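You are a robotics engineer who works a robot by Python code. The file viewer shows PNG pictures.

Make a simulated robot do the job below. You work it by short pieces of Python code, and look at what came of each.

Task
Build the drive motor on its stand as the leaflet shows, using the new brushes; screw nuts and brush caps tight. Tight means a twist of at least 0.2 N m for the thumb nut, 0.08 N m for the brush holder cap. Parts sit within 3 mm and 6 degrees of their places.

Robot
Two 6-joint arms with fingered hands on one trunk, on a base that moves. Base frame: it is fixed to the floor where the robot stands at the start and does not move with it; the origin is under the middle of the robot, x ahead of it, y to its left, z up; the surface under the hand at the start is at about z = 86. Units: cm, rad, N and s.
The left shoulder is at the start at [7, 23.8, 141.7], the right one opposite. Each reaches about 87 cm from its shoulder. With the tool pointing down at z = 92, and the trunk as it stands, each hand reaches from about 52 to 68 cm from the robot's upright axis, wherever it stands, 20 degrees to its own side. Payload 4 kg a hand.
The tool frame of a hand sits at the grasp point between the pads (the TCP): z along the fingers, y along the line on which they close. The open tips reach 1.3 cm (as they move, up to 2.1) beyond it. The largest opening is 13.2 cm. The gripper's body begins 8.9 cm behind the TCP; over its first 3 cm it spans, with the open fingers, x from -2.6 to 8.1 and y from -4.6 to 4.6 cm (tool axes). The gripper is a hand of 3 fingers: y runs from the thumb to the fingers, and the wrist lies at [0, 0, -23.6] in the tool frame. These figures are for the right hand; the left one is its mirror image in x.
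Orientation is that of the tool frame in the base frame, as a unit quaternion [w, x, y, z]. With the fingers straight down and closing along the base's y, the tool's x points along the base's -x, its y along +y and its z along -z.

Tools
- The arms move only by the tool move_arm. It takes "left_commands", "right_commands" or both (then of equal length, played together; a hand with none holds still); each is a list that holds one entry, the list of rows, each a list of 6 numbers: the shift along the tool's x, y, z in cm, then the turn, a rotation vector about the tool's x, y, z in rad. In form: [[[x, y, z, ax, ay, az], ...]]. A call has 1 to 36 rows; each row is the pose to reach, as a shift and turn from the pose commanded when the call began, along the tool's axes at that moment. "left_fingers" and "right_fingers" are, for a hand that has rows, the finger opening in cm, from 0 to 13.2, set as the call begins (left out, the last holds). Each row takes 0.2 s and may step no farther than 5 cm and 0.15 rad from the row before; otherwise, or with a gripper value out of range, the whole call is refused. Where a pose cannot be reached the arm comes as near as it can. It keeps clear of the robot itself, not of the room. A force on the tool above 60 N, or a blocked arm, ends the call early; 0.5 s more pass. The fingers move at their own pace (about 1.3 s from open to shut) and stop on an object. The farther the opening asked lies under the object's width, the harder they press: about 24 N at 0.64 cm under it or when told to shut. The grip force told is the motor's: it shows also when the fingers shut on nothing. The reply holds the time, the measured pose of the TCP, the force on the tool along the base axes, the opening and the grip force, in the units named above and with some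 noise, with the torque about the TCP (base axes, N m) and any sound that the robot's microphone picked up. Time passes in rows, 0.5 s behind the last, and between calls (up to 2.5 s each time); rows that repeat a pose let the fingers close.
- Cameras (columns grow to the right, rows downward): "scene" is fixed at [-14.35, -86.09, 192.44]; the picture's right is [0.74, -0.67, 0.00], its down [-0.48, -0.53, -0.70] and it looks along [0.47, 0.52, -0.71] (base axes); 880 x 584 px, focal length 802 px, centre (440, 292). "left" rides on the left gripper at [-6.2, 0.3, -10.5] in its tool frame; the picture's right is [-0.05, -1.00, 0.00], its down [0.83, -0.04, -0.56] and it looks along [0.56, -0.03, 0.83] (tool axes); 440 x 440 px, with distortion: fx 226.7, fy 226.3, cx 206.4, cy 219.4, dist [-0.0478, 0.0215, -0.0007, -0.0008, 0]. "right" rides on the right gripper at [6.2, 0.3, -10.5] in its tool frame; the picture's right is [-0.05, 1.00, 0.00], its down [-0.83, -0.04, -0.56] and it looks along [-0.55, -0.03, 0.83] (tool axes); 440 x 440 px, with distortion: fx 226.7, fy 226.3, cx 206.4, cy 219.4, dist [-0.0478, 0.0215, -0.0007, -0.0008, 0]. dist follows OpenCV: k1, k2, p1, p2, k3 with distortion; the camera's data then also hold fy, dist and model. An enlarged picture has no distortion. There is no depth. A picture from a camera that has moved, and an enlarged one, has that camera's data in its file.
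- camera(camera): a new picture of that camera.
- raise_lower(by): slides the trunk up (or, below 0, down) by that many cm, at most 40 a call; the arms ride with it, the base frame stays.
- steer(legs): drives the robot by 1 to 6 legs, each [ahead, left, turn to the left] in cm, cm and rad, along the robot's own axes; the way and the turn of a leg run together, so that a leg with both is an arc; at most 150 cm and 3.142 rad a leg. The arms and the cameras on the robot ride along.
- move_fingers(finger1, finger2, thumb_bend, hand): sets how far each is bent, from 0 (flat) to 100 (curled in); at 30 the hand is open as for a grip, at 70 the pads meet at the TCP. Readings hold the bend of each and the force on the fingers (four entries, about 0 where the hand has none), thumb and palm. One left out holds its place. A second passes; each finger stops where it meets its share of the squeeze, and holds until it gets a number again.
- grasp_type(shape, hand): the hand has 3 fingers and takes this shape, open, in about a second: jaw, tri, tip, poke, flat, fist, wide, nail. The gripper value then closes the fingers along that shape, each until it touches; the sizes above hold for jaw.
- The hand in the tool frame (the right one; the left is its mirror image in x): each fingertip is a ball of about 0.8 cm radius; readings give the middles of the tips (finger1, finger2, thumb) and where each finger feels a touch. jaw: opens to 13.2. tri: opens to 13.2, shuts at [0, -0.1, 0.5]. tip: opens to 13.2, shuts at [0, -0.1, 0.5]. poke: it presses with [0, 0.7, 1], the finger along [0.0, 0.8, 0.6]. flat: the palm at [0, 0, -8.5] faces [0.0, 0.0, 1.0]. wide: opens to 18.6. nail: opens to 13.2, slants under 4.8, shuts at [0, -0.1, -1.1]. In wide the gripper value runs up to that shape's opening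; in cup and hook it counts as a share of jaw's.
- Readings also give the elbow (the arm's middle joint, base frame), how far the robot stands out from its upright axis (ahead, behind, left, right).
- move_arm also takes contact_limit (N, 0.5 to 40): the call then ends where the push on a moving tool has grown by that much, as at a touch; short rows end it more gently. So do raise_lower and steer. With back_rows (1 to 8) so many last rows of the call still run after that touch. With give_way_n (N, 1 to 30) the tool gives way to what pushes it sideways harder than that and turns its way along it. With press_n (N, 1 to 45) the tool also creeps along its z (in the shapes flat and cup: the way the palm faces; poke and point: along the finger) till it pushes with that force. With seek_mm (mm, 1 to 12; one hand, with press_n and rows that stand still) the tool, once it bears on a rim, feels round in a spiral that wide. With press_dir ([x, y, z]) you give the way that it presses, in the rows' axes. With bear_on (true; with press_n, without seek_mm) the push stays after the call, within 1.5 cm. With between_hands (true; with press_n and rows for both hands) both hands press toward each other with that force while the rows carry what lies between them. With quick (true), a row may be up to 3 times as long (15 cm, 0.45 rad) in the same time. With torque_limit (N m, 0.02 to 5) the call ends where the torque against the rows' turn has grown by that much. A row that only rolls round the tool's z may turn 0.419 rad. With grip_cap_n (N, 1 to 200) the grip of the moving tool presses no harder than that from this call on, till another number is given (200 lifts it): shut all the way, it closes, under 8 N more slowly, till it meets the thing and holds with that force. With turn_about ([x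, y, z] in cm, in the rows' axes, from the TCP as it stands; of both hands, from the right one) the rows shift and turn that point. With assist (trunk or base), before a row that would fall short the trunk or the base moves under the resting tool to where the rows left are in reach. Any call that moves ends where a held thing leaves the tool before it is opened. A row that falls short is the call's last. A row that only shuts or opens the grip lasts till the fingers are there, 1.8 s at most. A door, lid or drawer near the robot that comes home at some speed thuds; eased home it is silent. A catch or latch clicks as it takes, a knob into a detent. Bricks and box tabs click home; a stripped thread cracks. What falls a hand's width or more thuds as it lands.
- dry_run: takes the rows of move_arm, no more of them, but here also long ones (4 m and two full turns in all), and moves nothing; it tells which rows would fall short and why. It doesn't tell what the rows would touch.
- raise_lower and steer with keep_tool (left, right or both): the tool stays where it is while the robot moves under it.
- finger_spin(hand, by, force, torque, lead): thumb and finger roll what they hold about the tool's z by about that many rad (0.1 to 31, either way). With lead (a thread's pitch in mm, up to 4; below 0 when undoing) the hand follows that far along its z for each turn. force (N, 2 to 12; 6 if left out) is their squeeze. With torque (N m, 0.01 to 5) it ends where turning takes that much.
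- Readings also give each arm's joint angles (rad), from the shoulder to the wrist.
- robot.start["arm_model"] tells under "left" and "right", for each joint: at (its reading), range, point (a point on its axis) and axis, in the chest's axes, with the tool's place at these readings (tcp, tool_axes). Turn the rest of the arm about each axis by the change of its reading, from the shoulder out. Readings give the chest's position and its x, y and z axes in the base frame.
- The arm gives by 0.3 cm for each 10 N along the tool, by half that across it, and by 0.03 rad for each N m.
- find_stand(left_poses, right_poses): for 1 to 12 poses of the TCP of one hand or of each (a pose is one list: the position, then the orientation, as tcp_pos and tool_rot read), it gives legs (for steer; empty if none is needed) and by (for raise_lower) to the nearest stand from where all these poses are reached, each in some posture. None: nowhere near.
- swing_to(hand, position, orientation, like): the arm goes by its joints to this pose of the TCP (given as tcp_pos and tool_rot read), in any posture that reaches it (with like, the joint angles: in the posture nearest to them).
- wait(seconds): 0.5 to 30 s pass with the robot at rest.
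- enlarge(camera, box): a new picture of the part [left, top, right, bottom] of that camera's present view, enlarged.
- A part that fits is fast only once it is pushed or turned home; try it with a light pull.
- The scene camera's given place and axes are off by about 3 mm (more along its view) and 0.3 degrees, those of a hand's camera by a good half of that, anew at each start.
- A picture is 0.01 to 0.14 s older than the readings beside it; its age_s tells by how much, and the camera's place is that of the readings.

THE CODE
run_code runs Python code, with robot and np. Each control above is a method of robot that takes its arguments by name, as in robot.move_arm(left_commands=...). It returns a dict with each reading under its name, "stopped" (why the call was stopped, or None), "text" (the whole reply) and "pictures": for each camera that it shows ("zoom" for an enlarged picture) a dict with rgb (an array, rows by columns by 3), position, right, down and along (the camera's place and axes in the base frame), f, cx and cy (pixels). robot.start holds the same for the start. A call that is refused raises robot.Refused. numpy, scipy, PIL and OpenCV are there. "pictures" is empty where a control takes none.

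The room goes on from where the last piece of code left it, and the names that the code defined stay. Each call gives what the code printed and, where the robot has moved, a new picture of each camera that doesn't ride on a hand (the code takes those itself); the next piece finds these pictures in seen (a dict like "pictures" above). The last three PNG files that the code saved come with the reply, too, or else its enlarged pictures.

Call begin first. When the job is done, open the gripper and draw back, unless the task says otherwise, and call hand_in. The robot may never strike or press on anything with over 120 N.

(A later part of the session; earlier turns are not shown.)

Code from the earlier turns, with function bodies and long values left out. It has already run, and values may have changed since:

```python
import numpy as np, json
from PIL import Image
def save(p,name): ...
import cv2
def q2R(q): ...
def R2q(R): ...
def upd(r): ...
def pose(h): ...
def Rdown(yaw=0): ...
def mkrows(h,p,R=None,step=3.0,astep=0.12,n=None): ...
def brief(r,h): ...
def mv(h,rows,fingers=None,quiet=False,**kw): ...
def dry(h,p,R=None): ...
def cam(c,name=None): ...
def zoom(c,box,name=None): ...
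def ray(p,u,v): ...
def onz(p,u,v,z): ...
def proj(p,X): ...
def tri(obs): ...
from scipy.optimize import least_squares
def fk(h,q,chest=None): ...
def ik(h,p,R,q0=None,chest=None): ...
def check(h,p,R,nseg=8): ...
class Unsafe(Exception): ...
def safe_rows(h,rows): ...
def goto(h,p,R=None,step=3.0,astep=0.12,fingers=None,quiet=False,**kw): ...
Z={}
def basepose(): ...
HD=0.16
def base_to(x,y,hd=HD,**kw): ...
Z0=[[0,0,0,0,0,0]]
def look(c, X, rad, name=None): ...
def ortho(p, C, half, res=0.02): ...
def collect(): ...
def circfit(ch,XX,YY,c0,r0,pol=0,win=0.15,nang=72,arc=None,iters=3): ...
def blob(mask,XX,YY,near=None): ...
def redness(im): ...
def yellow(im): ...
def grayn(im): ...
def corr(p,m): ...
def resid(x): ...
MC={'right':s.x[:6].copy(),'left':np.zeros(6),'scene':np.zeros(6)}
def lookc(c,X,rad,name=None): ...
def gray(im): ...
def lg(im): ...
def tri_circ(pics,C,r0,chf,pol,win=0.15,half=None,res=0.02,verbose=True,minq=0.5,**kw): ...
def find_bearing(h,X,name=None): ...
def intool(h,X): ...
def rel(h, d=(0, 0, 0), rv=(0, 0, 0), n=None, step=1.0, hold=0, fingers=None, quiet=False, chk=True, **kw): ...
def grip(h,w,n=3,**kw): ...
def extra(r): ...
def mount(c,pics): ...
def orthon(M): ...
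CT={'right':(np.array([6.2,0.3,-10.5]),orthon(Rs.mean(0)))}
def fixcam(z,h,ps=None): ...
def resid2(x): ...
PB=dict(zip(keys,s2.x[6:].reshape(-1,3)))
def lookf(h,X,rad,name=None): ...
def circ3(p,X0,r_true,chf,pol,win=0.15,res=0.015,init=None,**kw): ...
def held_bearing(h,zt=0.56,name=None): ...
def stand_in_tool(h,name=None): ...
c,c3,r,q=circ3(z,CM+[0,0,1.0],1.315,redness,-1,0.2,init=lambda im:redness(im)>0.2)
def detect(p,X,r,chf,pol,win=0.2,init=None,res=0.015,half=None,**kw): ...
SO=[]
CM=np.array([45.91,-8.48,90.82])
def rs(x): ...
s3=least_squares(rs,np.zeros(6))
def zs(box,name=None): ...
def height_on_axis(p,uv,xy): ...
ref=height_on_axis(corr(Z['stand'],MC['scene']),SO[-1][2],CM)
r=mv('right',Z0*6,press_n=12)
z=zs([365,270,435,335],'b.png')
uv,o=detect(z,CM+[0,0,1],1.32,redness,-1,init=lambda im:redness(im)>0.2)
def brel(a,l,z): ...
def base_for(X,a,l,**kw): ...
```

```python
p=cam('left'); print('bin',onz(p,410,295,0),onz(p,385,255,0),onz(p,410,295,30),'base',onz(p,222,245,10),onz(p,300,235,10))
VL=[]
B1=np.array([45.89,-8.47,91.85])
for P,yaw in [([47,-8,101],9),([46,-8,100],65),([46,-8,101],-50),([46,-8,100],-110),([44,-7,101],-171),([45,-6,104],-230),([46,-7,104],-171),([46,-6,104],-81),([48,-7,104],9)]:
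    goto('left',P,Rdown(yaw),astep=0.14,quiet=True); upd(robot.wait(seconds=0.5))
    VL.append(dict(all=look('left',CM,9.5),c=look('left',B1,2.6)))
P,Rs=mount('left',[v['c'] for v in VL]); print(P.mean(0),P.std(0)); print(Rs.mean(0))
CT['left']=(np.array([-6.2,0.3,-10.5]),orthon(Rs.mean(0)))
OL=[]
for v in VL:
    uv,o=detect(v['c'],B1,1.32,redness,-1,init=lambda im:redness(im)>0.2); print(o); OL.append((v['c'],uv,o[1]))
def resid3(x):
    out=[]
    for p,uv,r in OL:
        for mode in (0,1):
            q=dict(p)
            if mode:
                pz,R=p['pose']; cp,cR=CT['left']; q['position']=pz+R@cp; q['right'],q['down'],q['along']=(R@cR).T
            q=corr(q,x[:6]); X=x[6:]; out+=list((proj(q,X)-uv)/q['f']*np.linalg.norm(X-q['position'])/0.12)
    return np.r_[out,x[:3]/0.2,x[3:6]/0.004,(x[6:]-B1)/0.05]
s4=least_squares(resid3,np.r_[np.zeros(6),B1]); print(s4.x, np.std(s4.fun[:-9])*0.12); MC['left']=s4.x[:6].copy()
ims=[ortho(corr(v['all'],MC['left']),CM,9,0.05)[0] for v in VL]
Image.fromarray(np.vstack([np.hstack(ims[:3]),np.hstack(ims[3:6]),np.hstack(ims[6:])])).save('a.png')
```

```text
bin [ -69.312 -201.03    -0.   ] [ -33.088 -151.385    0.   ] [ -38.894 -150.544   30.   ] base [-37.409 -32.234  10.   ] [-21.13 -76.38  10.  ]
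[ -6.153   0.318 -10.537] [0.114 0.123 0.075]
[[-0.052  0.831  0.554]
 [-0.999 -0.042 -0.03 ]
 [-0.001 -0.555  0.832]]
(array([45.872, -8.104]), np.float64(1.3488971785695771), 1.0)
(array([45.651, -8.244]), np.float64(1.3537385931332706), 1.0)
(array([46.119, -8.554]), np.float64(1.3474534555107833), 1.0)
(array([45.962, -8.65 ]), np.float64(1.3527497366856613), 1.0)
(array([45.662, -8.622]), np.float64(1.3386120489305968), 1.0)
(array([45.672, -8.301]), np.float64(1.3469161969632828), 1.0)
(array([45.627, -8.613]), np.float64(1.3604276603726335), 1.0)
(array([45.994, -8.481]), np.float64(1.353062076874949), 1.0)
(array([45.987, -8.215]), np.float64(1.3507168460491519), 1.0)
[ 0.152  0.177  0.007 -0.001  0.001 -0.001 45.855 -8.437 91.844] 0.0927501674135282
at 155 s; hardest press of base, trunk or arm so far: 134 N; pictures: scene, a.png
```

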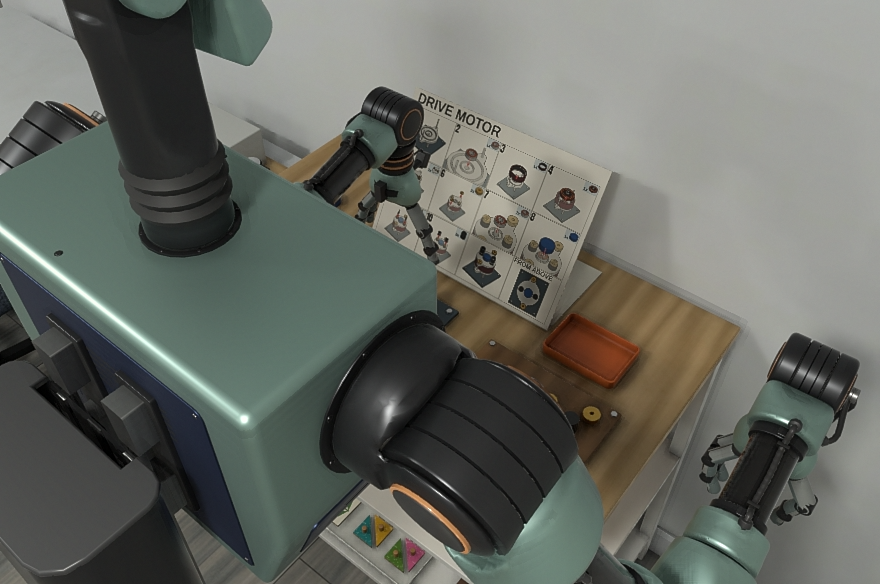

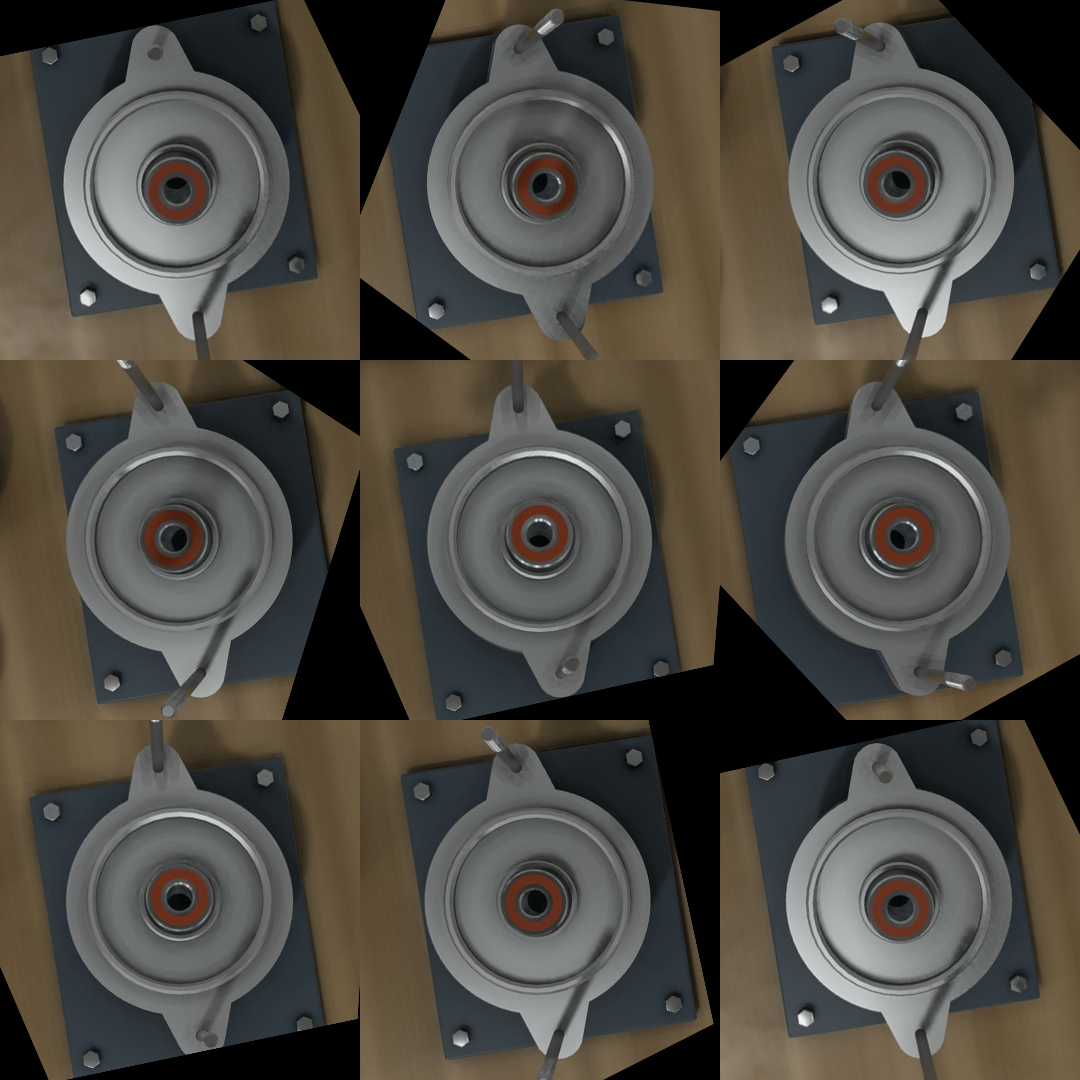

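```python
CM=np.array([45.88,-8.45,90.85])
zz=corr(Z['stand'],MC['scene'])
u=np.array([np.cos(np.radians(9.3)),np.sin(np.radians(9.3)),0])
print('stud tops',height_on_axis(zz,(281,246),CM-6.65*u),height_on_axis(zz,(542,21),CM+6.65*u),'bases',onz(zz,291,357,90.85),onz(zz,545,137,90.85))
zl=corr(Z['left'],MC['scene'])
RG=onz(zl,649,280,90); print('ring',RG,'rotor',onz(zl,374,338,95),'blue',onz(zl,583,65,88))
goto('left',[47,-7,105],Rdown(9),quiet=True)
base_for(RG,54.5,27)
VR=[]
for P,yaw in [([RG[0],RG[1],100],9),([RG[0],RG[1],100],-81),([RG[0]-2,RG[1],100],-171),([RG[0],RG[1],100],70)]:
    goto('left',P,Rdown(yaw),astep=0.14,quiet=True); upd(robot.wait(seconds=0.5))
    VR.append(lookf('left',RG,7))
Image.fromarray(np.vstack([np.hstack([cv2.resize(v['rgb'],(440,440)) for v in VR[:2]]),np.hstack([cv2.resize(v['rgb'],(440,440)) for v in VR[2:]])])).save('a.png')
ims=[ortho(v,RG,6.5,0.03)[0] for v in VR]
Image.fromarray(np.vstack([np.hstack(ims[:2]),np.hstack(ims[2:])])).save('b.png')
```

```text
stud tops [39.286 -9.502 96.121] [52.473 -7.401 96.477] bases [39.224 -9.599 90.85 ] [52.492 -7.405 90.85 ]
ring [48.448  9.166 90.   ] rotor [34.152  9.603 95.   ] blue [57.163 26.332 88.   ]
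base [ -0.92  -25.99    0.149] [-1.43, -26.32, 0.147] stopped None L [49.52, 11.03, 104.76] R [50.98, -55.34, 104.92]
Traceback (most recent call last):
  File "code29", line 12, in <module>
    goto('left',P,Rdown(yaw),astep=0.14,quiet=True); upd(robot.wait(seconds=0.5))
    ~~~~^^^^^^^^^^^^^^^^^^^^^^^^^^^^^^^^^^^^^^^^^^^
  File "code5", line 18, in goto
    safe_rows(h,rows[:36])
    ~~~~~~~~~^^^^^^^^^^^^^
  File "code5", line 10, in safe_rows
    if 'every row is in reach' not in r['text']: raise Unsafe(r['text'])
                                                 ^^^^^^^^^^^^^^^^^^^^^^^
Unsafe: left hand would fall short: row 11, 12, 13, 14, 15 (row 11: joint 6 at its end (1 is at the shoulder); short by 0.2 cm and 0.087 rad; another posture of the arm reaches the last pose; with assist the robot looks for a place from which the rows are in reach)
left fingertips at the last pose, as now bent (base frame): [[42.0, 12.8, 99.4], [41.1, 10.5, 99.4], [55.5, 6.5, 99.6]]
at 166 s; hardest press of base, trunk or arm so far: 134 N; pictures: scene, 475_zoom.png, 480_zoom.png, 485_zoom.png
```

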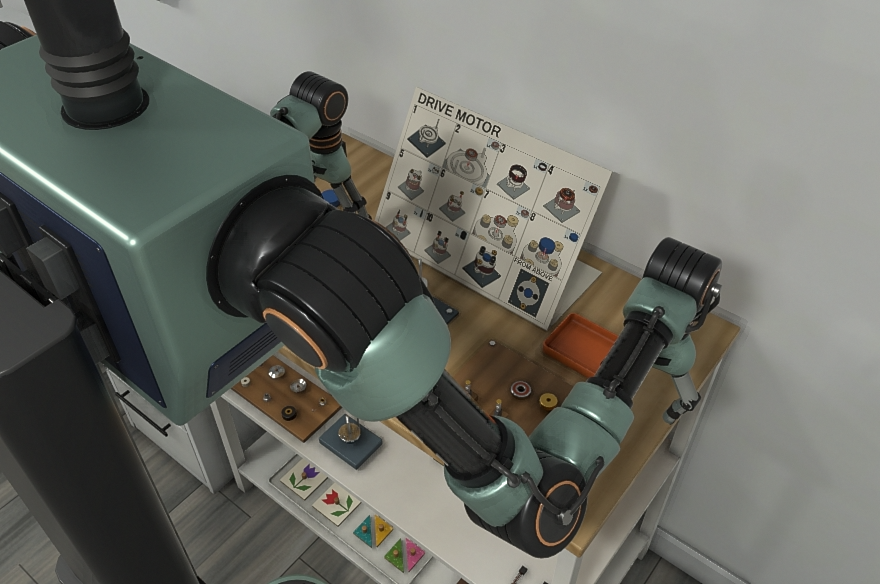

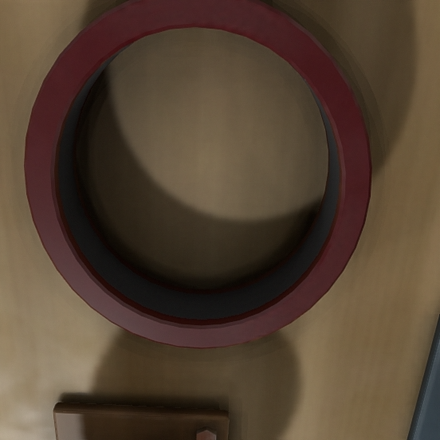

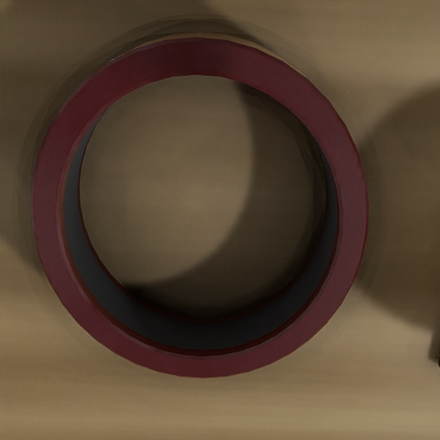

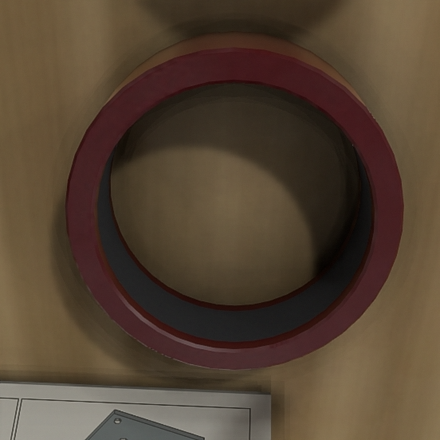

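```python
def maroon(im): im=im.astype(float); return (im[...,0]-im[...,1])/(im.sum(2)+10)
Xo,ro=tri_circ(VR+[corr(Z['ring'],MC['scene'])][:0],RG,5.55,maroon,-1,0.4,res=0.025,nang=144)
Xi,ri=tri_circ(VR,RG,4.55,maroon,1,0.3,res=0.025,nang=144,minq=0.3)
ims=[ortho(v,Xo,6.2,0.03)[0] for v in VR+[corr(Z['ring'],MC['scene'])]]
Image.fromarray(np.clip(1.5*np.vstack([np.hstack(ims[:2]),np.hstack(ims[2:])]),0,255).astype(np.uint8)).save('b.png')
z=lookf('left',[34.2,9.6,92],6,'a.png')
```

```text
(array([48.5  ,  9.197]), np.float64(5.552353484816323), 0.36607142857142855)
   (array([48.272,  9.255]), np.float64(5.368657683021068), 0.36936936936936937)
   (array([48.369,  9.019]), np.float64(5.3648773358045), 0.35398230088495575)
Traceback (most recent call last):
  File "code30", line 3, in <module>
    Xo,ro=tri_circ(VR+[corr(Z['ring'],MC['scene'])][:0],RG,5.55,maroon,-1,0.4,res=0.025,nang=144)
          ~~~~~~~~^^^^^^^^^^^^^^^^^^^^^^^^^^^^^^^^^^^^^^^^^^^^^^^^^^^^^^^^^^^^^^^^^^^^^^^^^^^^^^^
  File "code16", line 12, in tri_circ
    X,e=tri(obs)
        ~~~^^^^^
  File "code2", line 71, in tri
    X=np.linalg.solve(A,b); return X,[round(float(np.linalg.norm(M@(X-o))),3) for o,M in L]
numpy.linalg.LinAlgError: Singular matrix
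at 166 s; hardest press of base, trunk or arm so far: 134 N; pictures: none, as the robot has not moved
```

```python
ims=[ortho(v,RG,6.5,0.025)[0] for v in VR+[corr(Z['ring'],MC['scene'])]]
Image.fromarray(np.clip(1.7*np.vstack([np.hstack(ims[:2]),np.hstack(ims[2:])]),0,255).astype(np.uint8)).save('b.png')
z=lookf('left',[34.2,9.6,92],6,'a.png')
```

```text
at 166 s; hardest press of base, trunk or arm so far: 134 N; pictures: b.png
```

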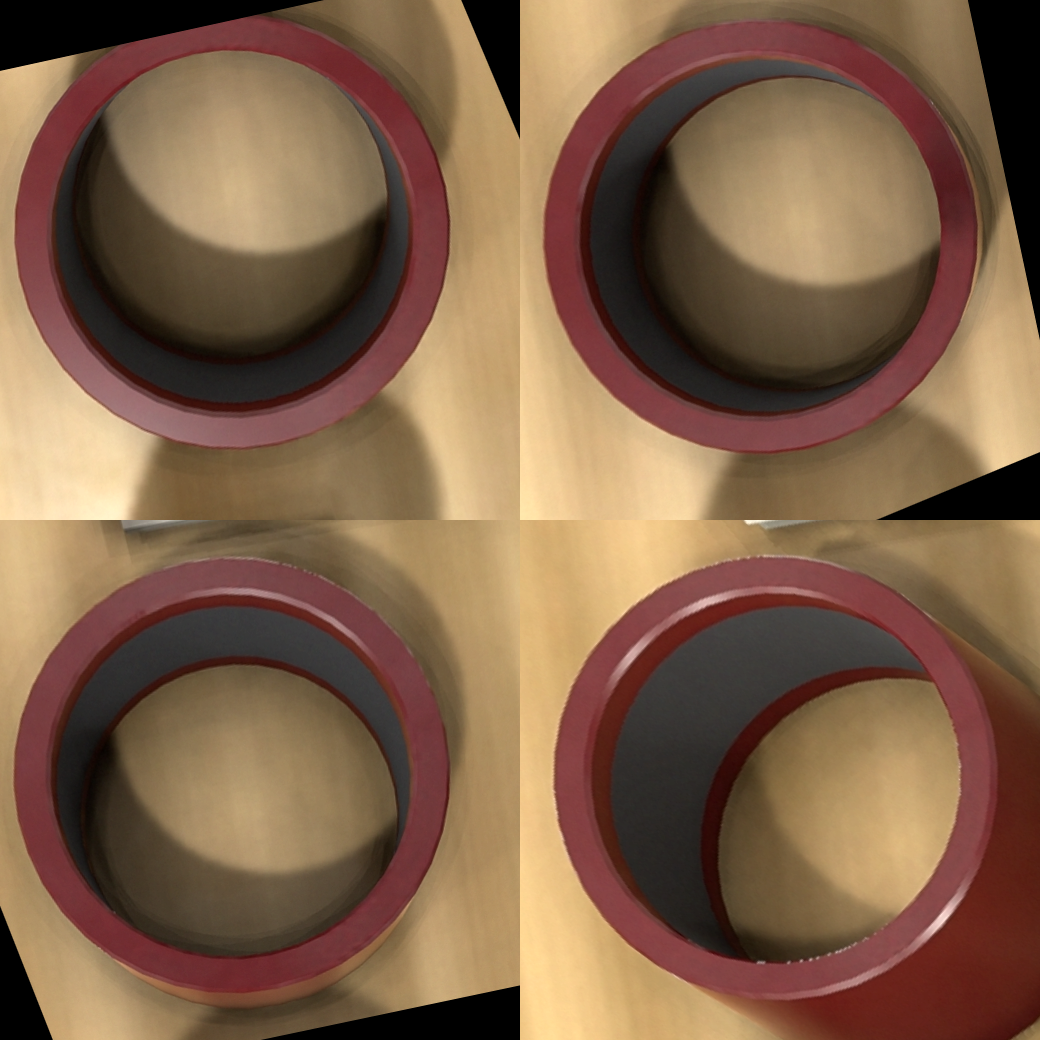

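```python
RG=np.array([49.05,9.75,89.5])
Xo,ro=tri_circ(VR,RG,5.55,maroon,-1,0.3,res=0.025,nang=144,minq=0.3)
Xi,ri=tri_circ(VR,RG,4.55,maroon,1,0.3,res=0.025,nang=144,minq=0.3)
zz=corr(Z['ring'],MC['scene']); uv=proj(zz,[48.448+(780-520-260)*0+ (260-(778-520))*0.025, 9.166+(260-(776-520))*0.025,90]); print(height_on_axis(zz,uv,Xo))
# base circle in the scene picture gives the table height
im,XX,YY=ortho(zz,[Xo[0],Xo[1],86.2],6.5,0.025); im=im.copy(); cv2.circle(im,(260,260),int(5.55/0.025),(255,255,255),1); 
im2=ortho(zz,Xo,6.5,0.025)[0].copy(); cv2.circle(im2,(260,260),int(5.55/0.025),(255,255,255),1);cv2.circle(im2,(260,260),int(4.55/0.025),(255,255,255),1)
Image.fromarray(np.hstack([im,im2])).save('a.png')
```

```text
(array([49.02 ,  9.853]), np.float64(5.567402037571785), 0.8270676691729323)
   (array([49.026,  9.803]), np.float64(5.547949440795146), 0.8181818181818182)
   (array([48.753,  9.914]), np.float64(5.565646169402266), 0.9027777777777778)
circle [48.95   9.906 89.109] r 5.663 [0.065, 0.068, 0.057]
   (array([49.158,  9.856]), np.float64(4.515951194541124), 0.9930555555555556)
   (array([49.044,  9.672]), np.float64(4.502197691294897), 0.8958333333333334)
   (array([48.904,  9.893]), np.float64(4.667307526393396), 0.6521739130434783)
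circle [49.052  9.862 89.062] r 4.656 [0.012, 0.06, 0.071]
[48.929  9.92  89.295]
at 166 s; hardest press of base, trunk or arm so far: 134 N; pictures: a.png
```

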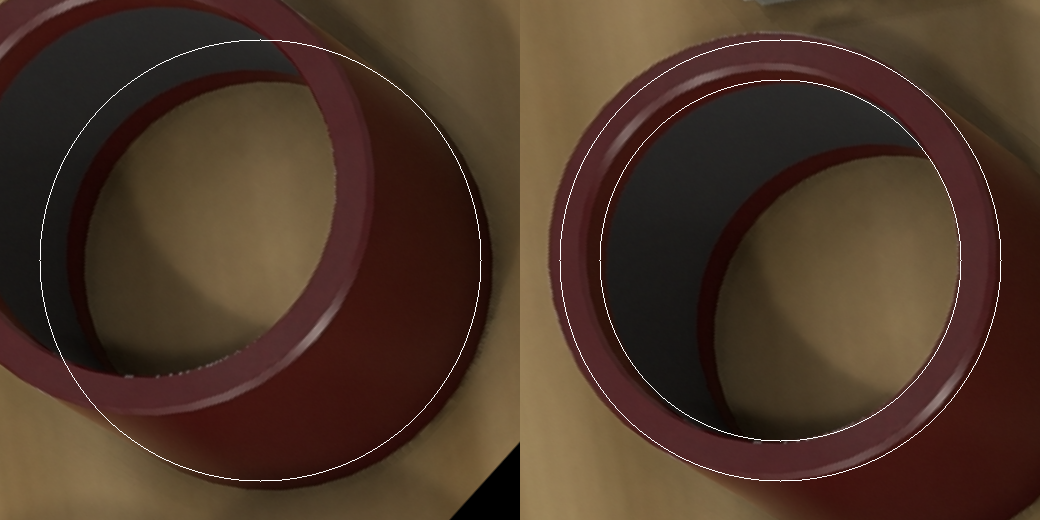

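```python
RG=np.array([48.95,9.88,89.3])
YL=-170.7
def ring_tool(h,X0,name=None,r=5.58):
    z=lookf(h,X0,7,name); c,c3,rr,q=circ3(z,X0,r,maroon,-1,0.3,res=0.025,nang=144)
    print('ring',c,intool(h,c),'by size',intool(h,c3),'r %.3f q %.2f'%(rr,q)); return intool(h,c),intool(h,c3)
goto('left',[RG[0],RG[1],93],Rdown(YL),step=2)
a,b=ring_tool('left',RG)
p,R=pose('left'); rel('left',R@np.array([a[0],a[1],0])+[0,0,-2])
a,b=ring_tool('left',RG)
p,R=pose('left'); r=rel('left',R@np.array([a[0],a[1],0])+[0,0,88.45-p[2]],step=0.5,contact_limit=4)
a,b=ring_tool('left',RG,'a.png')
cam('left','b.png')
```

```text
left t 167.2 pos [49.15, 9.96, 92.92] rot [-0.001, 0.997, 0.081, 0.003] F [-0.6, 0.1, 0.1] T [0.04, 0.0, 0.03] w 13.2 g 0.1 stopped None
ring [49.039  9.731 89.3  ] [-0.169  0.213  3.619] by size [-0.215  0.213  3.508] r 5.624 q 0.98
left t 168.2 pos [48.92, 9.57, 90.88] rot [-0.001, 0.997, 0.082, 0.003] F [-0.7, -0.2, -0.6] T [0.01, 0.01, 0.0] w 13.2 g 0.1 stopped None
ring [48.883  9.762 89.3  ] [-0.014 -0.193  1.58 ] by size [-0.055 -0.19   1.498] r 5.618 q 0.91
left t 169.6 pos [49.02, 9.79, 88.47] rot [-0.001, 0.997, 0.082, 0.003] F [0.4, -0.2, 0.1] T [0.01, -0.01, 0.04] w 13.2 g 0.0 stopped None
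ring [48.989  9.786 89.3  ] [-0.026 -0.002 -0.83 ] by size [-0.118 -0.    -0.979] r 5.666 q 0.79
at 170 s; hardest press of base, trunk or arm so far: 134 N; pictures: scene, a.png, b.png
```

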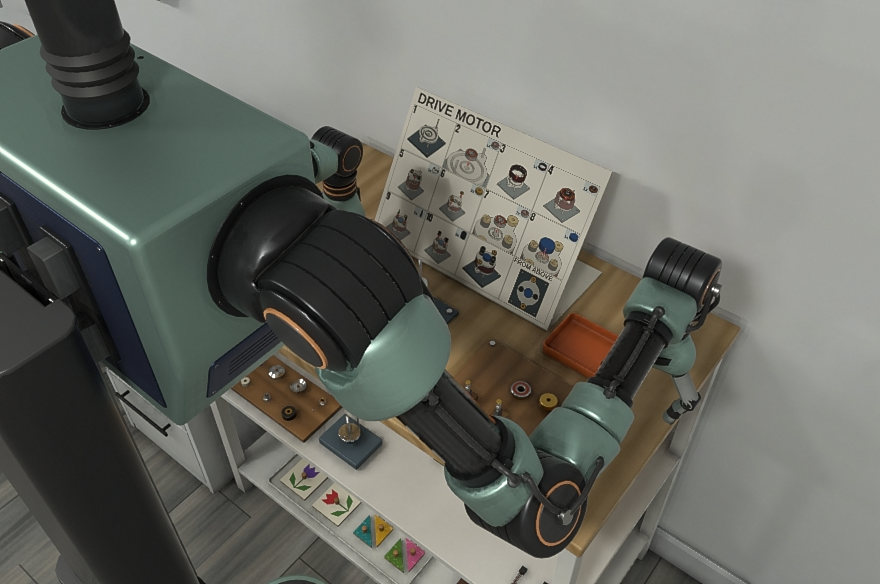

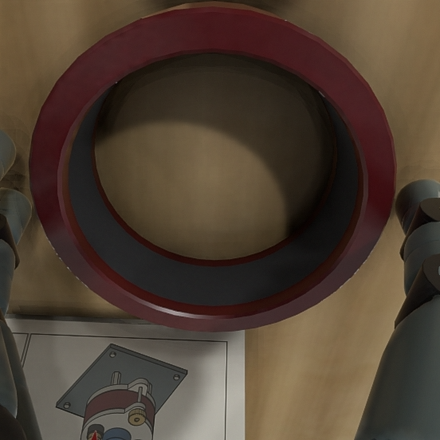

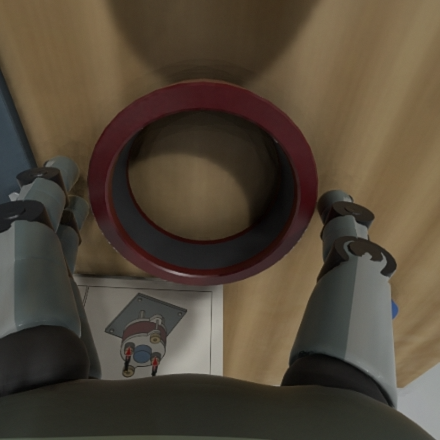

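```python
r=grip('left',9,n=5,grip_cap_n=18); print(r.get('left_touch'))
r=rel('left',[0,0,2.5],step=0.5); r=upd(robot.wait(seconds=1)); print(r['left_mean force'],r['left_wrist_torque'],r['left_finger forces'],r.get('left_touch'))
def held_ring(name=None):
    p,R=pose('left'); return ring_tool('left',p+R@np.array([0,0,-0.9]),name,r=5.62)
hr=held_ring('a.png')
```

```text
left t 171.4 pos [48.99, 9.77, 88.49] rot [0.001, 0.997, 0.081, 0.003] F [0.7, -0.5, 0.6] T [-0.09, 0.01, -0.04] w 10.55 g 18.2 stopped None
   tips [[-1.23, 5.87, 0.63], [1.07, 6.05, 0.63], [-0.05, -6.27, 0.56]] ff [8.8, 9.0, 0.1, 0.0, 17.7, 0.0]
[[-1.14, 5.33, 0.58], [1.14, 5.41, 0.57], [-0.05, -5.64, 0.0]]
left t 173.1 pos [49.05, 9.89, 90.97] rot [0.001, 0.997, 0.081, 0.003] F [0.2, -0.3, -7.4] T [0.0, -0.04, -0.03] w 10.55 g 17.5 stopped None
[-0.01, 0.02, -7.72] [0.01, 0.01, -0.02] [8.8, 8.8, 0.0, 0.0, 17.6, 0.1] [[-1.08, 5.4, 0.6], [1.08, 5.38, 0.55], [-0.09, -5.61, 0.04]]
ring [48.982  9.882 91.86 ] [-0.079 -0.024 -0.901] by size [-0.047 -0.025 -0.849] r 5.590 q 0.70
at 174 s; hardest press of base, trunk or arm so far: 134 N; pictures: scene, a.png
```

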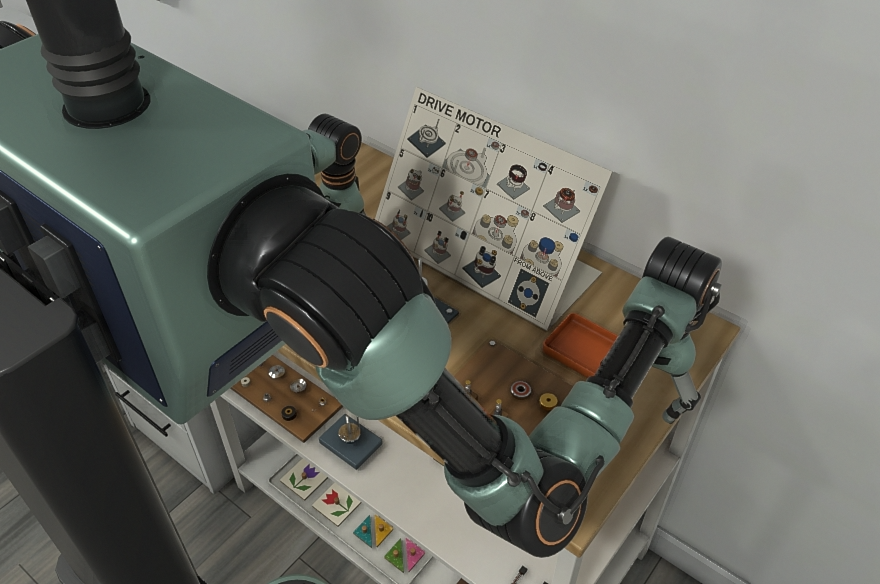

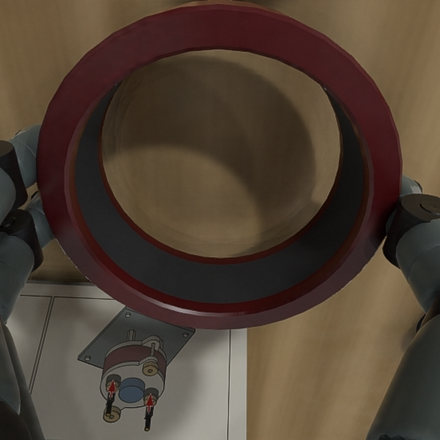

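```python
grip('left',9,n=2,grip_cap_n=24)
goto('left',[48,9.9,101.5],Rdown(YL),step=1.5)
base_for(CM,53,27)
goto('left',[CM[0],CM[1],101.0],Rdown(YL),step=1.0)
hr=held_ring()
def bearing_tool(h,X,name=None,rt=1.335):
    z=lookf(h,X,2.6,name); c,c3,r,q=circ3(z,X,rt,redness,-1,0.2,init=lambda im:redness(im)>0.2)
    print('bearing',c,intool(h,c),'by size',intool(h,c3),'r %.3f q %.2f'%(r,q)); return intool(h,c),intool(h,c3)
a,b=bearing_tool('left',B1)
cam('left','a.png')
```

```text
left t 174.7 pos [49.06, 9.88, 90.96] rot [0.001, 0.997, 0.081, 0.003] F [1.6, -0.6, -6.4] T [0.04, 0.01, 0.01] w 10.54 g 23.3 stopped None
   tips [[-1.23, 5.87, 0.63], [1.16, 5.84, 0.61], [0.06, -6.14, 0.54]] ff [10.7, 11.4, 0.0, 0.0, 22.1, 0.0]
left t 176.8 pos [47.78, 9.8, 101.43] rot [-0.003, 0.997, 0.081, -0.001] F [0.1, 0.5, -7.4] T [0.02, 0.02, -0.01] w 10.54 g 24.1 stopped None
base [ -2.17  -43.64    0.148] [-2.39, -43.83, 0.15] stopped None L [46.64, -7.92, 101.64] R [49.64, -73.22, 104.85]
left t 179.9 pos [45.86, -8.19, 100.73] rot [0.001, 0.997, 0.082, 0.001] F [0.6, -0.6, -7.3] T [-0.01, 0.01, 0.03] w 10.54 g 24.0 stopped None
ring [ 45.765  -8.2   101.63 ] [-0.094 -0.003 -0.9  ] by size [-0.044 -0.005 -0.818] r 5.573 q 0.80
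bearing [45.876 -8.384 91.85 ] [-0.033  0.175  8.88 ] by size [-0.122  0.174  8.59 ] r 1.355 q 1.00
at 180 s; hardest press of base, trunk or arm so far: 134 N; pictures: scene, a.png
```

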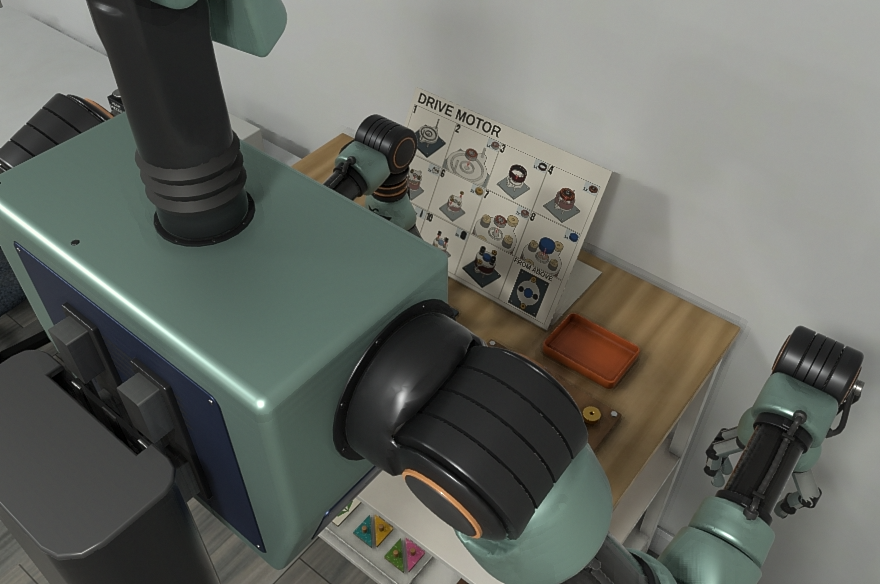

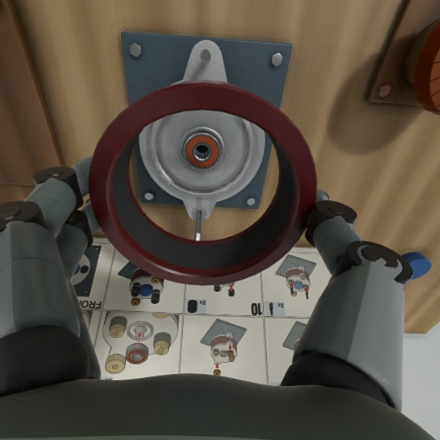

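```python
HR=np.array([-0.06,0.0,0])
p,R=pose('left'); d=a-HR; rel('left',R@np.array([d[0],d[1],0])+[0,0,-2])
r=rel('left',[0,0,-4.2],step=0.5,contact_limit=5)
for i in range(3):
    a,b=bearing_tool('left',B1,rt=1.345); d=(a+b)/2-HR; print(d)
    if np.hypot(*d[:2])<0.07: break
    p,R=pose('left'); rel('left',R@np.array([d[0],d[1],0])*0.7)
r=rel('left',[0,0,-1.6],step=0.1,contact_limit=9)
r=upd(robot.wait(seconds=0.5)); print(r['left_mean force'],r['left_wrist_torque'],r['left_tcp_pos'])
a,b=bearing_tool('left',B1,rt=1.345); hr=held_ring('a.png')
```

```text
left t 181.5 pos [45.78, -8.53, 98.83] rot [0.0, 0.997, 0.081, 0.0] F [0.4, 0.4, -7.8] T [0.01, 0.01, -0.03] w 10.54 g 24.4 stopped None
left t 183.7 pos [45.86, -8.59, 94.66] rot [0.0, 0.997, 0.081, 0.0] F [0.3, -0.1, -7.7] T [0.0, -0.03, 0.03] w 10.54 g 24.1 stopped None
bearing [45.86  -8.412 91.85 ] [ 0.029 -0.176  2.81 ] by size [-0.02  -0.174  2.702] r 1.356 q 1.00
[ 0.065 -0.175  2.756]
left t 184.3 pos [45.8, -8.43, 94.56] rot [0.001, 0.997, 0.081, 0.001] F [0.1, -0.4, -7.0] T [0.0, -0.01, 0.0] w 10.54 g 24.0 stopped None
bearing [45.771 -8.454 91.85 ] [-0.037  0.013  2.71 ] by size [-0.017  0.013  2.755] r 1.340 q 1.00
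[0.033 0.013 2.732]
left t 188.2 pos [45.8, -8.54, 93.57] rot [0.001, 0.997, 0.081, 0.001] F [0.6, 0.0, -4.7] T [-0.03, -0.04, 0.02] w 10.53 g 24.0 stopped stopped in row 17 (left hand): the force on the tool changed by as much as was asked; the commanded pose now lies on the row's line, as far along as the tool got
   | stopped in row 17 (left hand): the force on the tool changed by as much as was asked; the commanded pose now lies on the row's line, as far along as the tool got
[0.61, 0.09, -4.52] [-0.04, 0.0, 0.05] [45.8, -8.54, 93.57]
bearing [45.807 -8.504 91.85 ] [ 0.013 -0.038  1.72 ] by size [-0.043 -0.037  1.606] r 1.358 q 1.00
ring [45.717 -8.546 94.47 ] [-0.083 -0.006 -0.9  ] by size [-0.037 -0.007 -0.825] r 5.577 q 0.90
at 189 s; hardest press of base, trunk or arm so far: 134 N; pictures: scene, a.png
```

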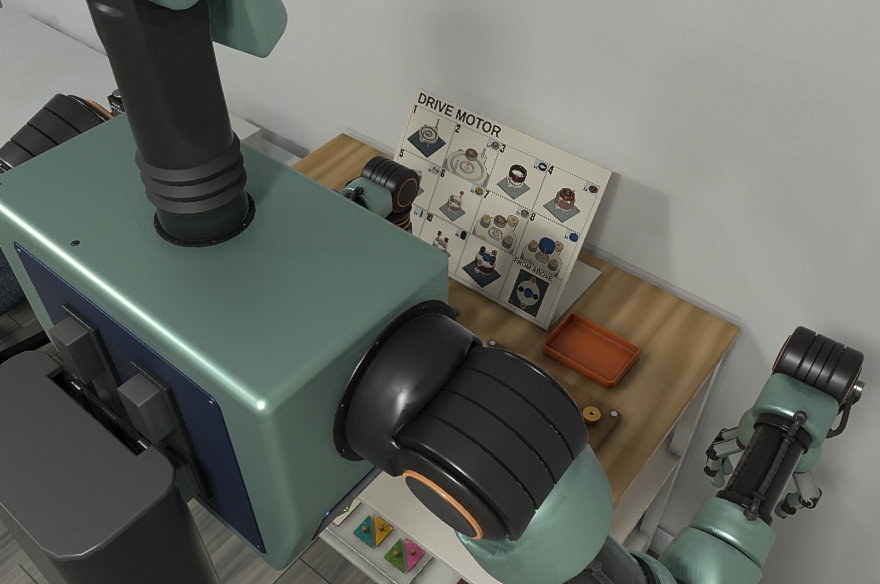

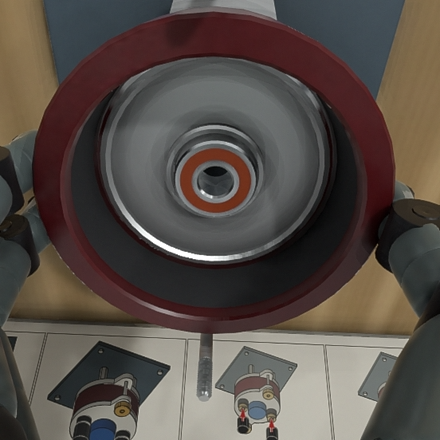

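```python
r=mv('left',Z0*8,press_n=8)
a,b=bearing_tool('left',B1,rt=1.345); hr=held_ring()
grip('left',13.2,n=4)
a,b=bearing_tool('left',B1,rt=1.345); hr=held_ring('a.png')
rel('left',[0,0,7],step=1.5)
RT=np.array([CM[0],CM[1],94.15])
a,b=bearing_tool('left',B1,rt=1.345); hr=ring_tool('left',RT,'b.png',r=5.6)
base_for(CM,75,5)
zs([345,240,455,345],'c.png')
```

```text
left t 190.5 pos [45.8, -8.54, 93.54] rot [0.001, 0.997, 0.081, 0.001] F [0.8, 0.5, 0.6] T [-0.03, -0.01, 0.01] w 10.48 g 24.2 stopped None
bearing [45.811 -8.5   91.85 ] [ 0.015 -0.041  1.69 ] by size [-0.037 -0.04   1.585] r 1.357 q 1.00
ring [45.739 -8.536 94.44 ] [-0.058 -0.012 -0.9  ] by size [-0.03  -0.012 -0.855] r 5.594 q 0.87
left t 193.5 pos [45.76, -8.59, 93.61] rot [0.001, 0.997, 0.08, 0.001] F [-0.1, 0.6, 0.4] T [0.01, 0.0, -0.01] w 13.22 g 0.1 stopped None
   tips [[-1.16, 7.44, 0.57], [1.21, 7.45, 0.61], [-0.05, -7.61, 0.38]] ff [0.0, 0.1, 0.0, 0.1, 0.1, 0.0]
bearing [45.812 -8.502 91.85 ] [ 0.063 -0.083  1.76 ] by size [ 0.01  -0.081  1.654] r 1.357 q 1.00
ring [45.692 -8.553 94.51 ] [-0.059 -0.046 -0.9  ] by size [ 0.013 -0.048 -0.783] r 5.553 q 0.90
left t 194.9 pos [45.81, -8.36, 100.19] rot [0.0, 0.997, 0.081, 0.001] F [-0.3, -0.9, 0.0] T [0.02, 0.0, 0.03] w 13.22 g 0.1 stopped None
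bearing [45.808 -8.343 91.85 ] [-0.015 -0.018  8.34 ] by size [-0.024 -0.018  8.315] r 1.347 q 1.00
ring [45.845 -8.366 94.15 ] [0.022 0.011 6.04 ] by size [-0.041  0.012  5.869] r 5.658 q 0.96
base [-27.17  -25.32    0.151] [-27.52, -25.64, 0.151] stopped None L [20.79, 9.98, 100.29] R [24.93, -54.63, 104.94]
at 198 s; hardest press of base, trunk or arm so far: 134 N; pictures: scene, a.png, b.png, c.png
```

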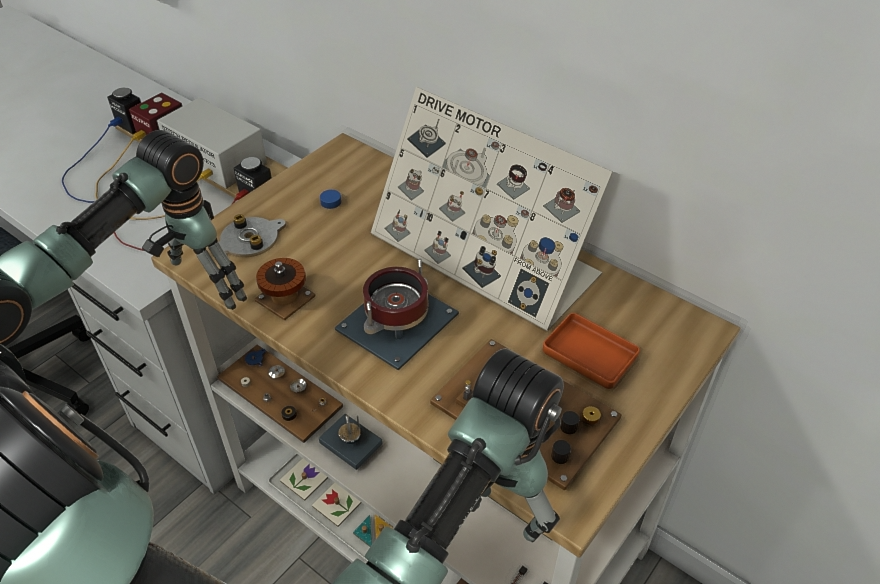

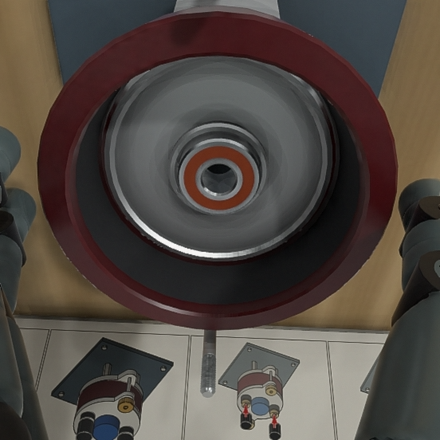

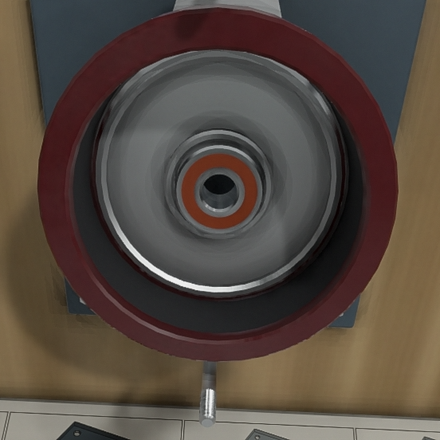

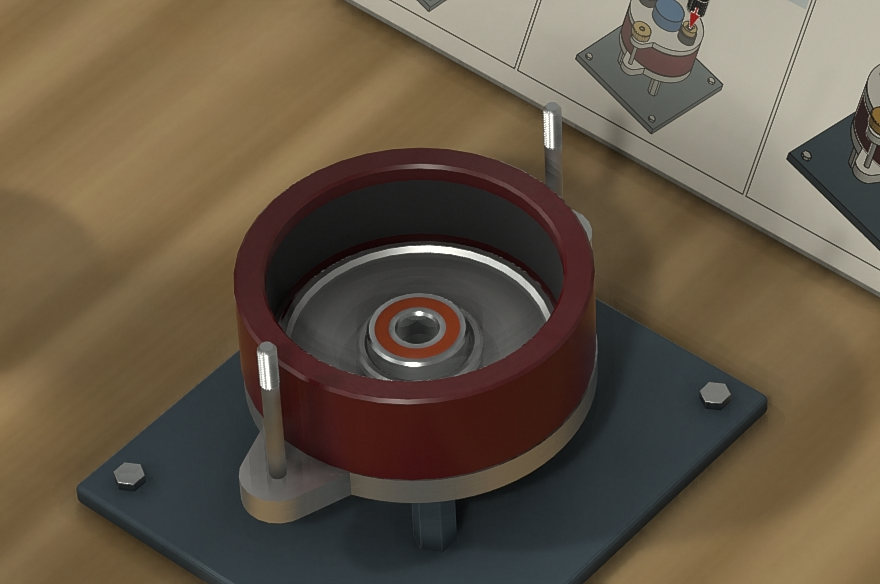

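```python
zr=zs([245,245,320,315],'a.png'); zp=zs([205,200,295,265],'c.png'); zb=zs([305,175,355,220])
RO=np.array([34.9,10.3,92.0])
goto('left',brel(53,27,102),Rdown(YL),step=2)
base_for(RO,53,27)
VO=[]
for P,yaw in [([RO[0],RO[1],100],YL),([RO[0],RO[1],100],-81),([RO[0]+1,RO[1],100],9),([RO[0],RO[1],100],70)]:
    goto('left',P,Rdown(yaw),astep=0.14,quiet=True); upd(robot.wait(seconds=0.5))
    VO.append(lookf('left',RO,5.5))
Image.fromarray(np.clip(1.4*np.vstack([np.hstack([cv2.resize(v['rgb'],(440,440)) for v in VO[:2]]),np.hstack([cv2.resize(v['rgb'],(440,440)) for v in VO[2:]])]),0,255).astype(np.uint8)).save('b.png')
```

```text
left t 198.3 pos [21.25, 9.25, 102.05] rot [0.0, 0.997, 0.082, 0.001] F [0.1, 0.4, -0.9] T [-0.05, 0.01, 0.05] w 13.22 g 0.0 stopped None
base [-12.9   -24.97    0.151] [-13.25, -24.82, 0.153] stopped None L [35.29, 9.85, 102.04] R [38.98, -54.03, 104.83]
at 210 s; hardest press of base, trunk or arm so far: 134 N; pictures: scene, a.png, c.png, b.png
```

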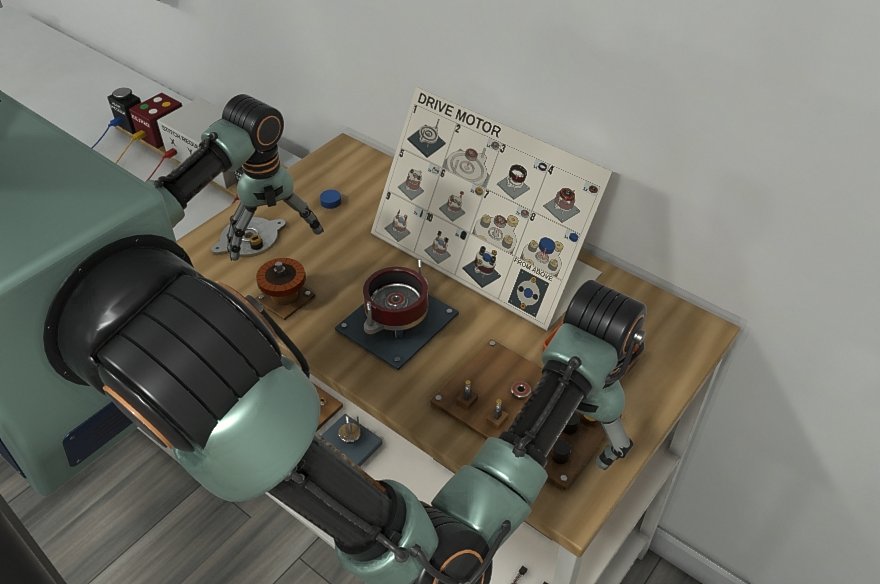

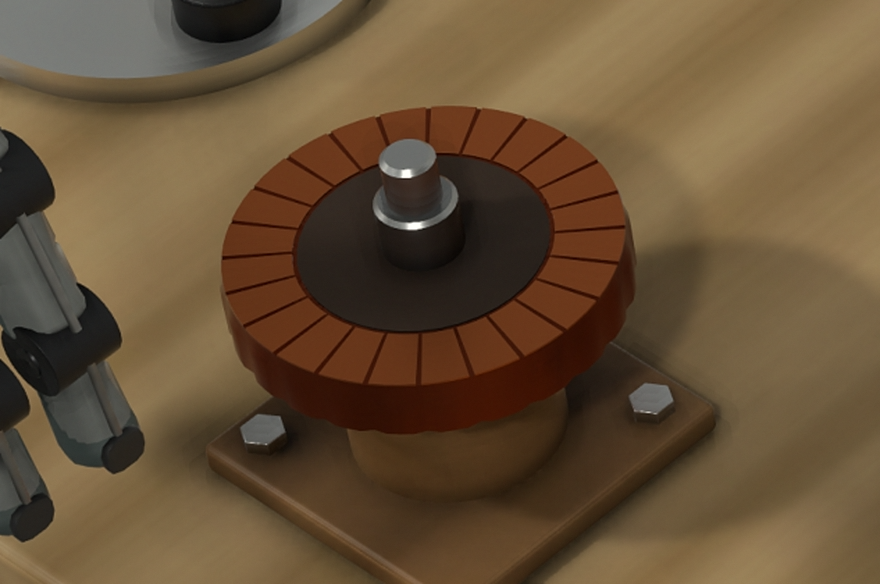

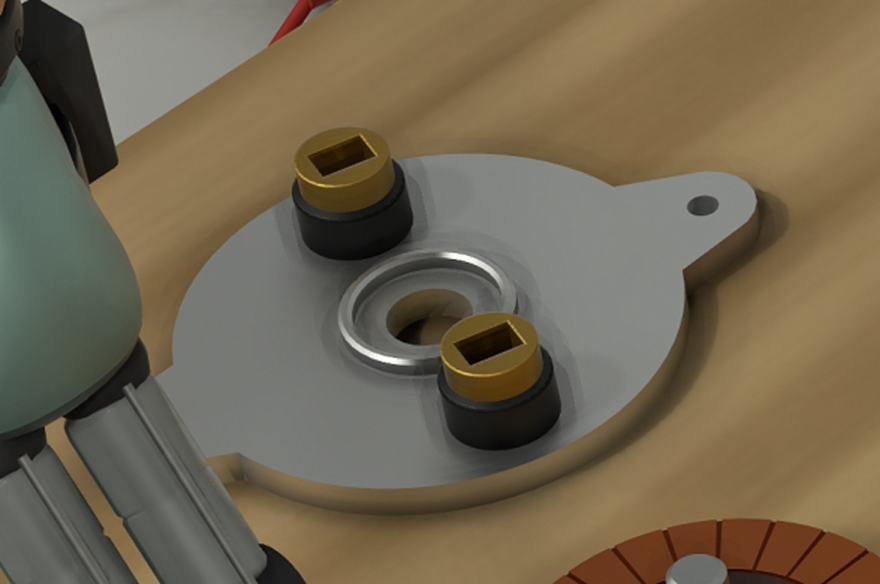

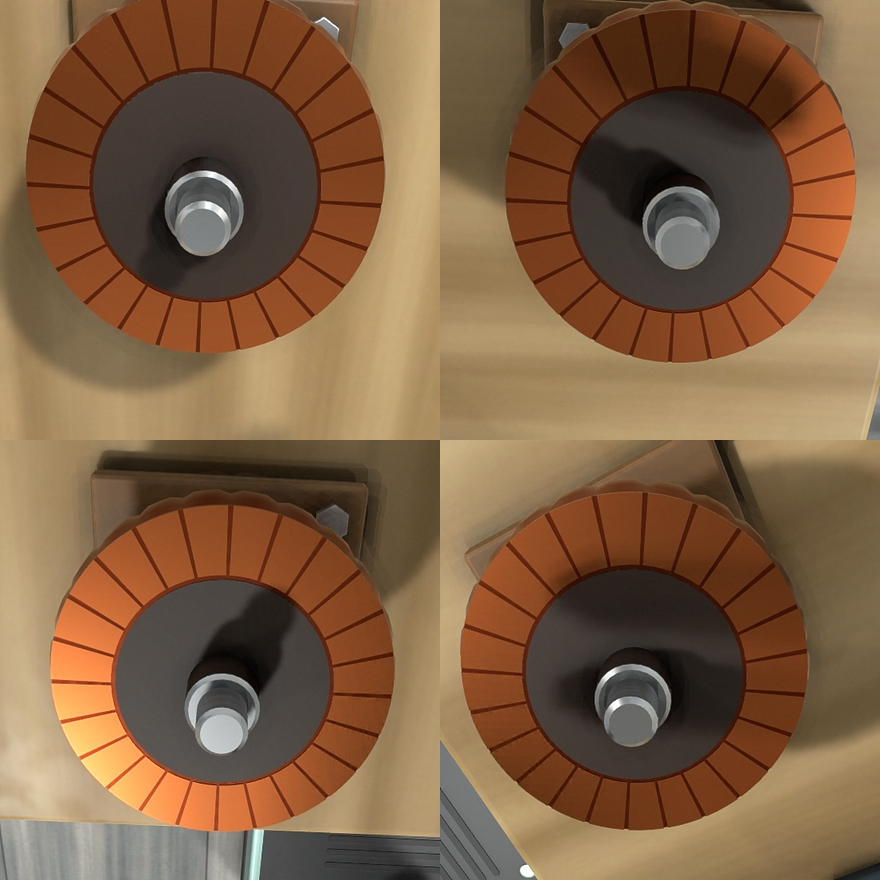

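```python
print([v['rgb'].shape for v in VO])
def sc_(v,u,w): return (v,u*v['rgb'].shape[1]/440,w*v['rgb'].shape[0]/440)
top,e=tri([sc_(VO[0],202,227),sc_(VO[1],241,241),sc_(VO[2],221,294),sc_(VO[3],191,280),(zr,407,155)]); print('shaft top',top,e)
print('collar top',height_on_axis(zr,(415,201),top),'collar base',height_on_axis(zr,(423,240),top),'disc',height_on_axis(zr,(424,243),top))
D=height_on_axis(zr,(424,243),top); D[:2]=top[:2]
Xd,rd=tri_circ(VO+[zr],D,2.62,redness,1,0.3,res=0.02)
Xd2,rd2=tri_circ(VO,Xd,4.15,redness,-1,0.25,res=0.02,minq=0.3)
dist=np.linalg.norm(top-zr['position']); print('collar dia',86*dist/zr['f'],'shaft',58*dist/zr['f'],'socket',220*dist/zr['f'])
print('disc lower edge',height_on_axis(zr,(432,243+48),top),'socket base',height_on_axis(zr,(458,418),top))
```

```text
[(440, 440, 3), (440, 440, 3), (440, 440, 3), (440, 440, 3)]
shaft top [34.31   9.868 94.703] [0.081, 0.092, 0.042, 0.051, 0.076]
collar top [34.273  9.886 93.457] collar base [34.281  9.882 92.297] disc [34.289  9.879 92.205]
   (array([34.25 ,  9.896]), np.float64(2.723584375578877), 1.0)
   (array([34.347,  9.833]), np.float64(2.7370579542381113), 1.0)
   (array([34.336,  9.83 ]), np.float64(2.7107287711184376), 0.9166666666666666)
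   (array([34.33 ,  9.872]), np.float64(2.71593947132087), 1.0)
   (array([34.293,  9.924]), np.float64(2.7079172402818137), 0.971830985915493)
circle [34.309  9.869 92.188] r 2.721 [0.059, 0.046, 0.045, 0.019, 0.057]
   (array([34.257,  9.897]), np.float64(4.326479752466074), 1.0)
   (array([34.34 ,  9.831]), np.float64(4.350767937740257), 0.9722222222222222)
   (array([34.31 ,  9.842]), np.float64(4.322183997070719), 0.8571428571428571)
   (array([34.334,  9.873]), np.float64(4.309229203985228), 0.9861111111111112)
circle [34.305  9.86  92.118] r 4.343 [0.049, 0.029, 0.032, 0.022]
collar dia 1.8620776466733036 shaft 1.2558198082215304 socket 4.763454444978218
disc lower edge [34.264  9.891 90.767] socket base [34.288  9.879 86.833]
at 210 s; hardest press of base, trunk or arm so far: 134 N; pictures: none, as the robot has not moved
```

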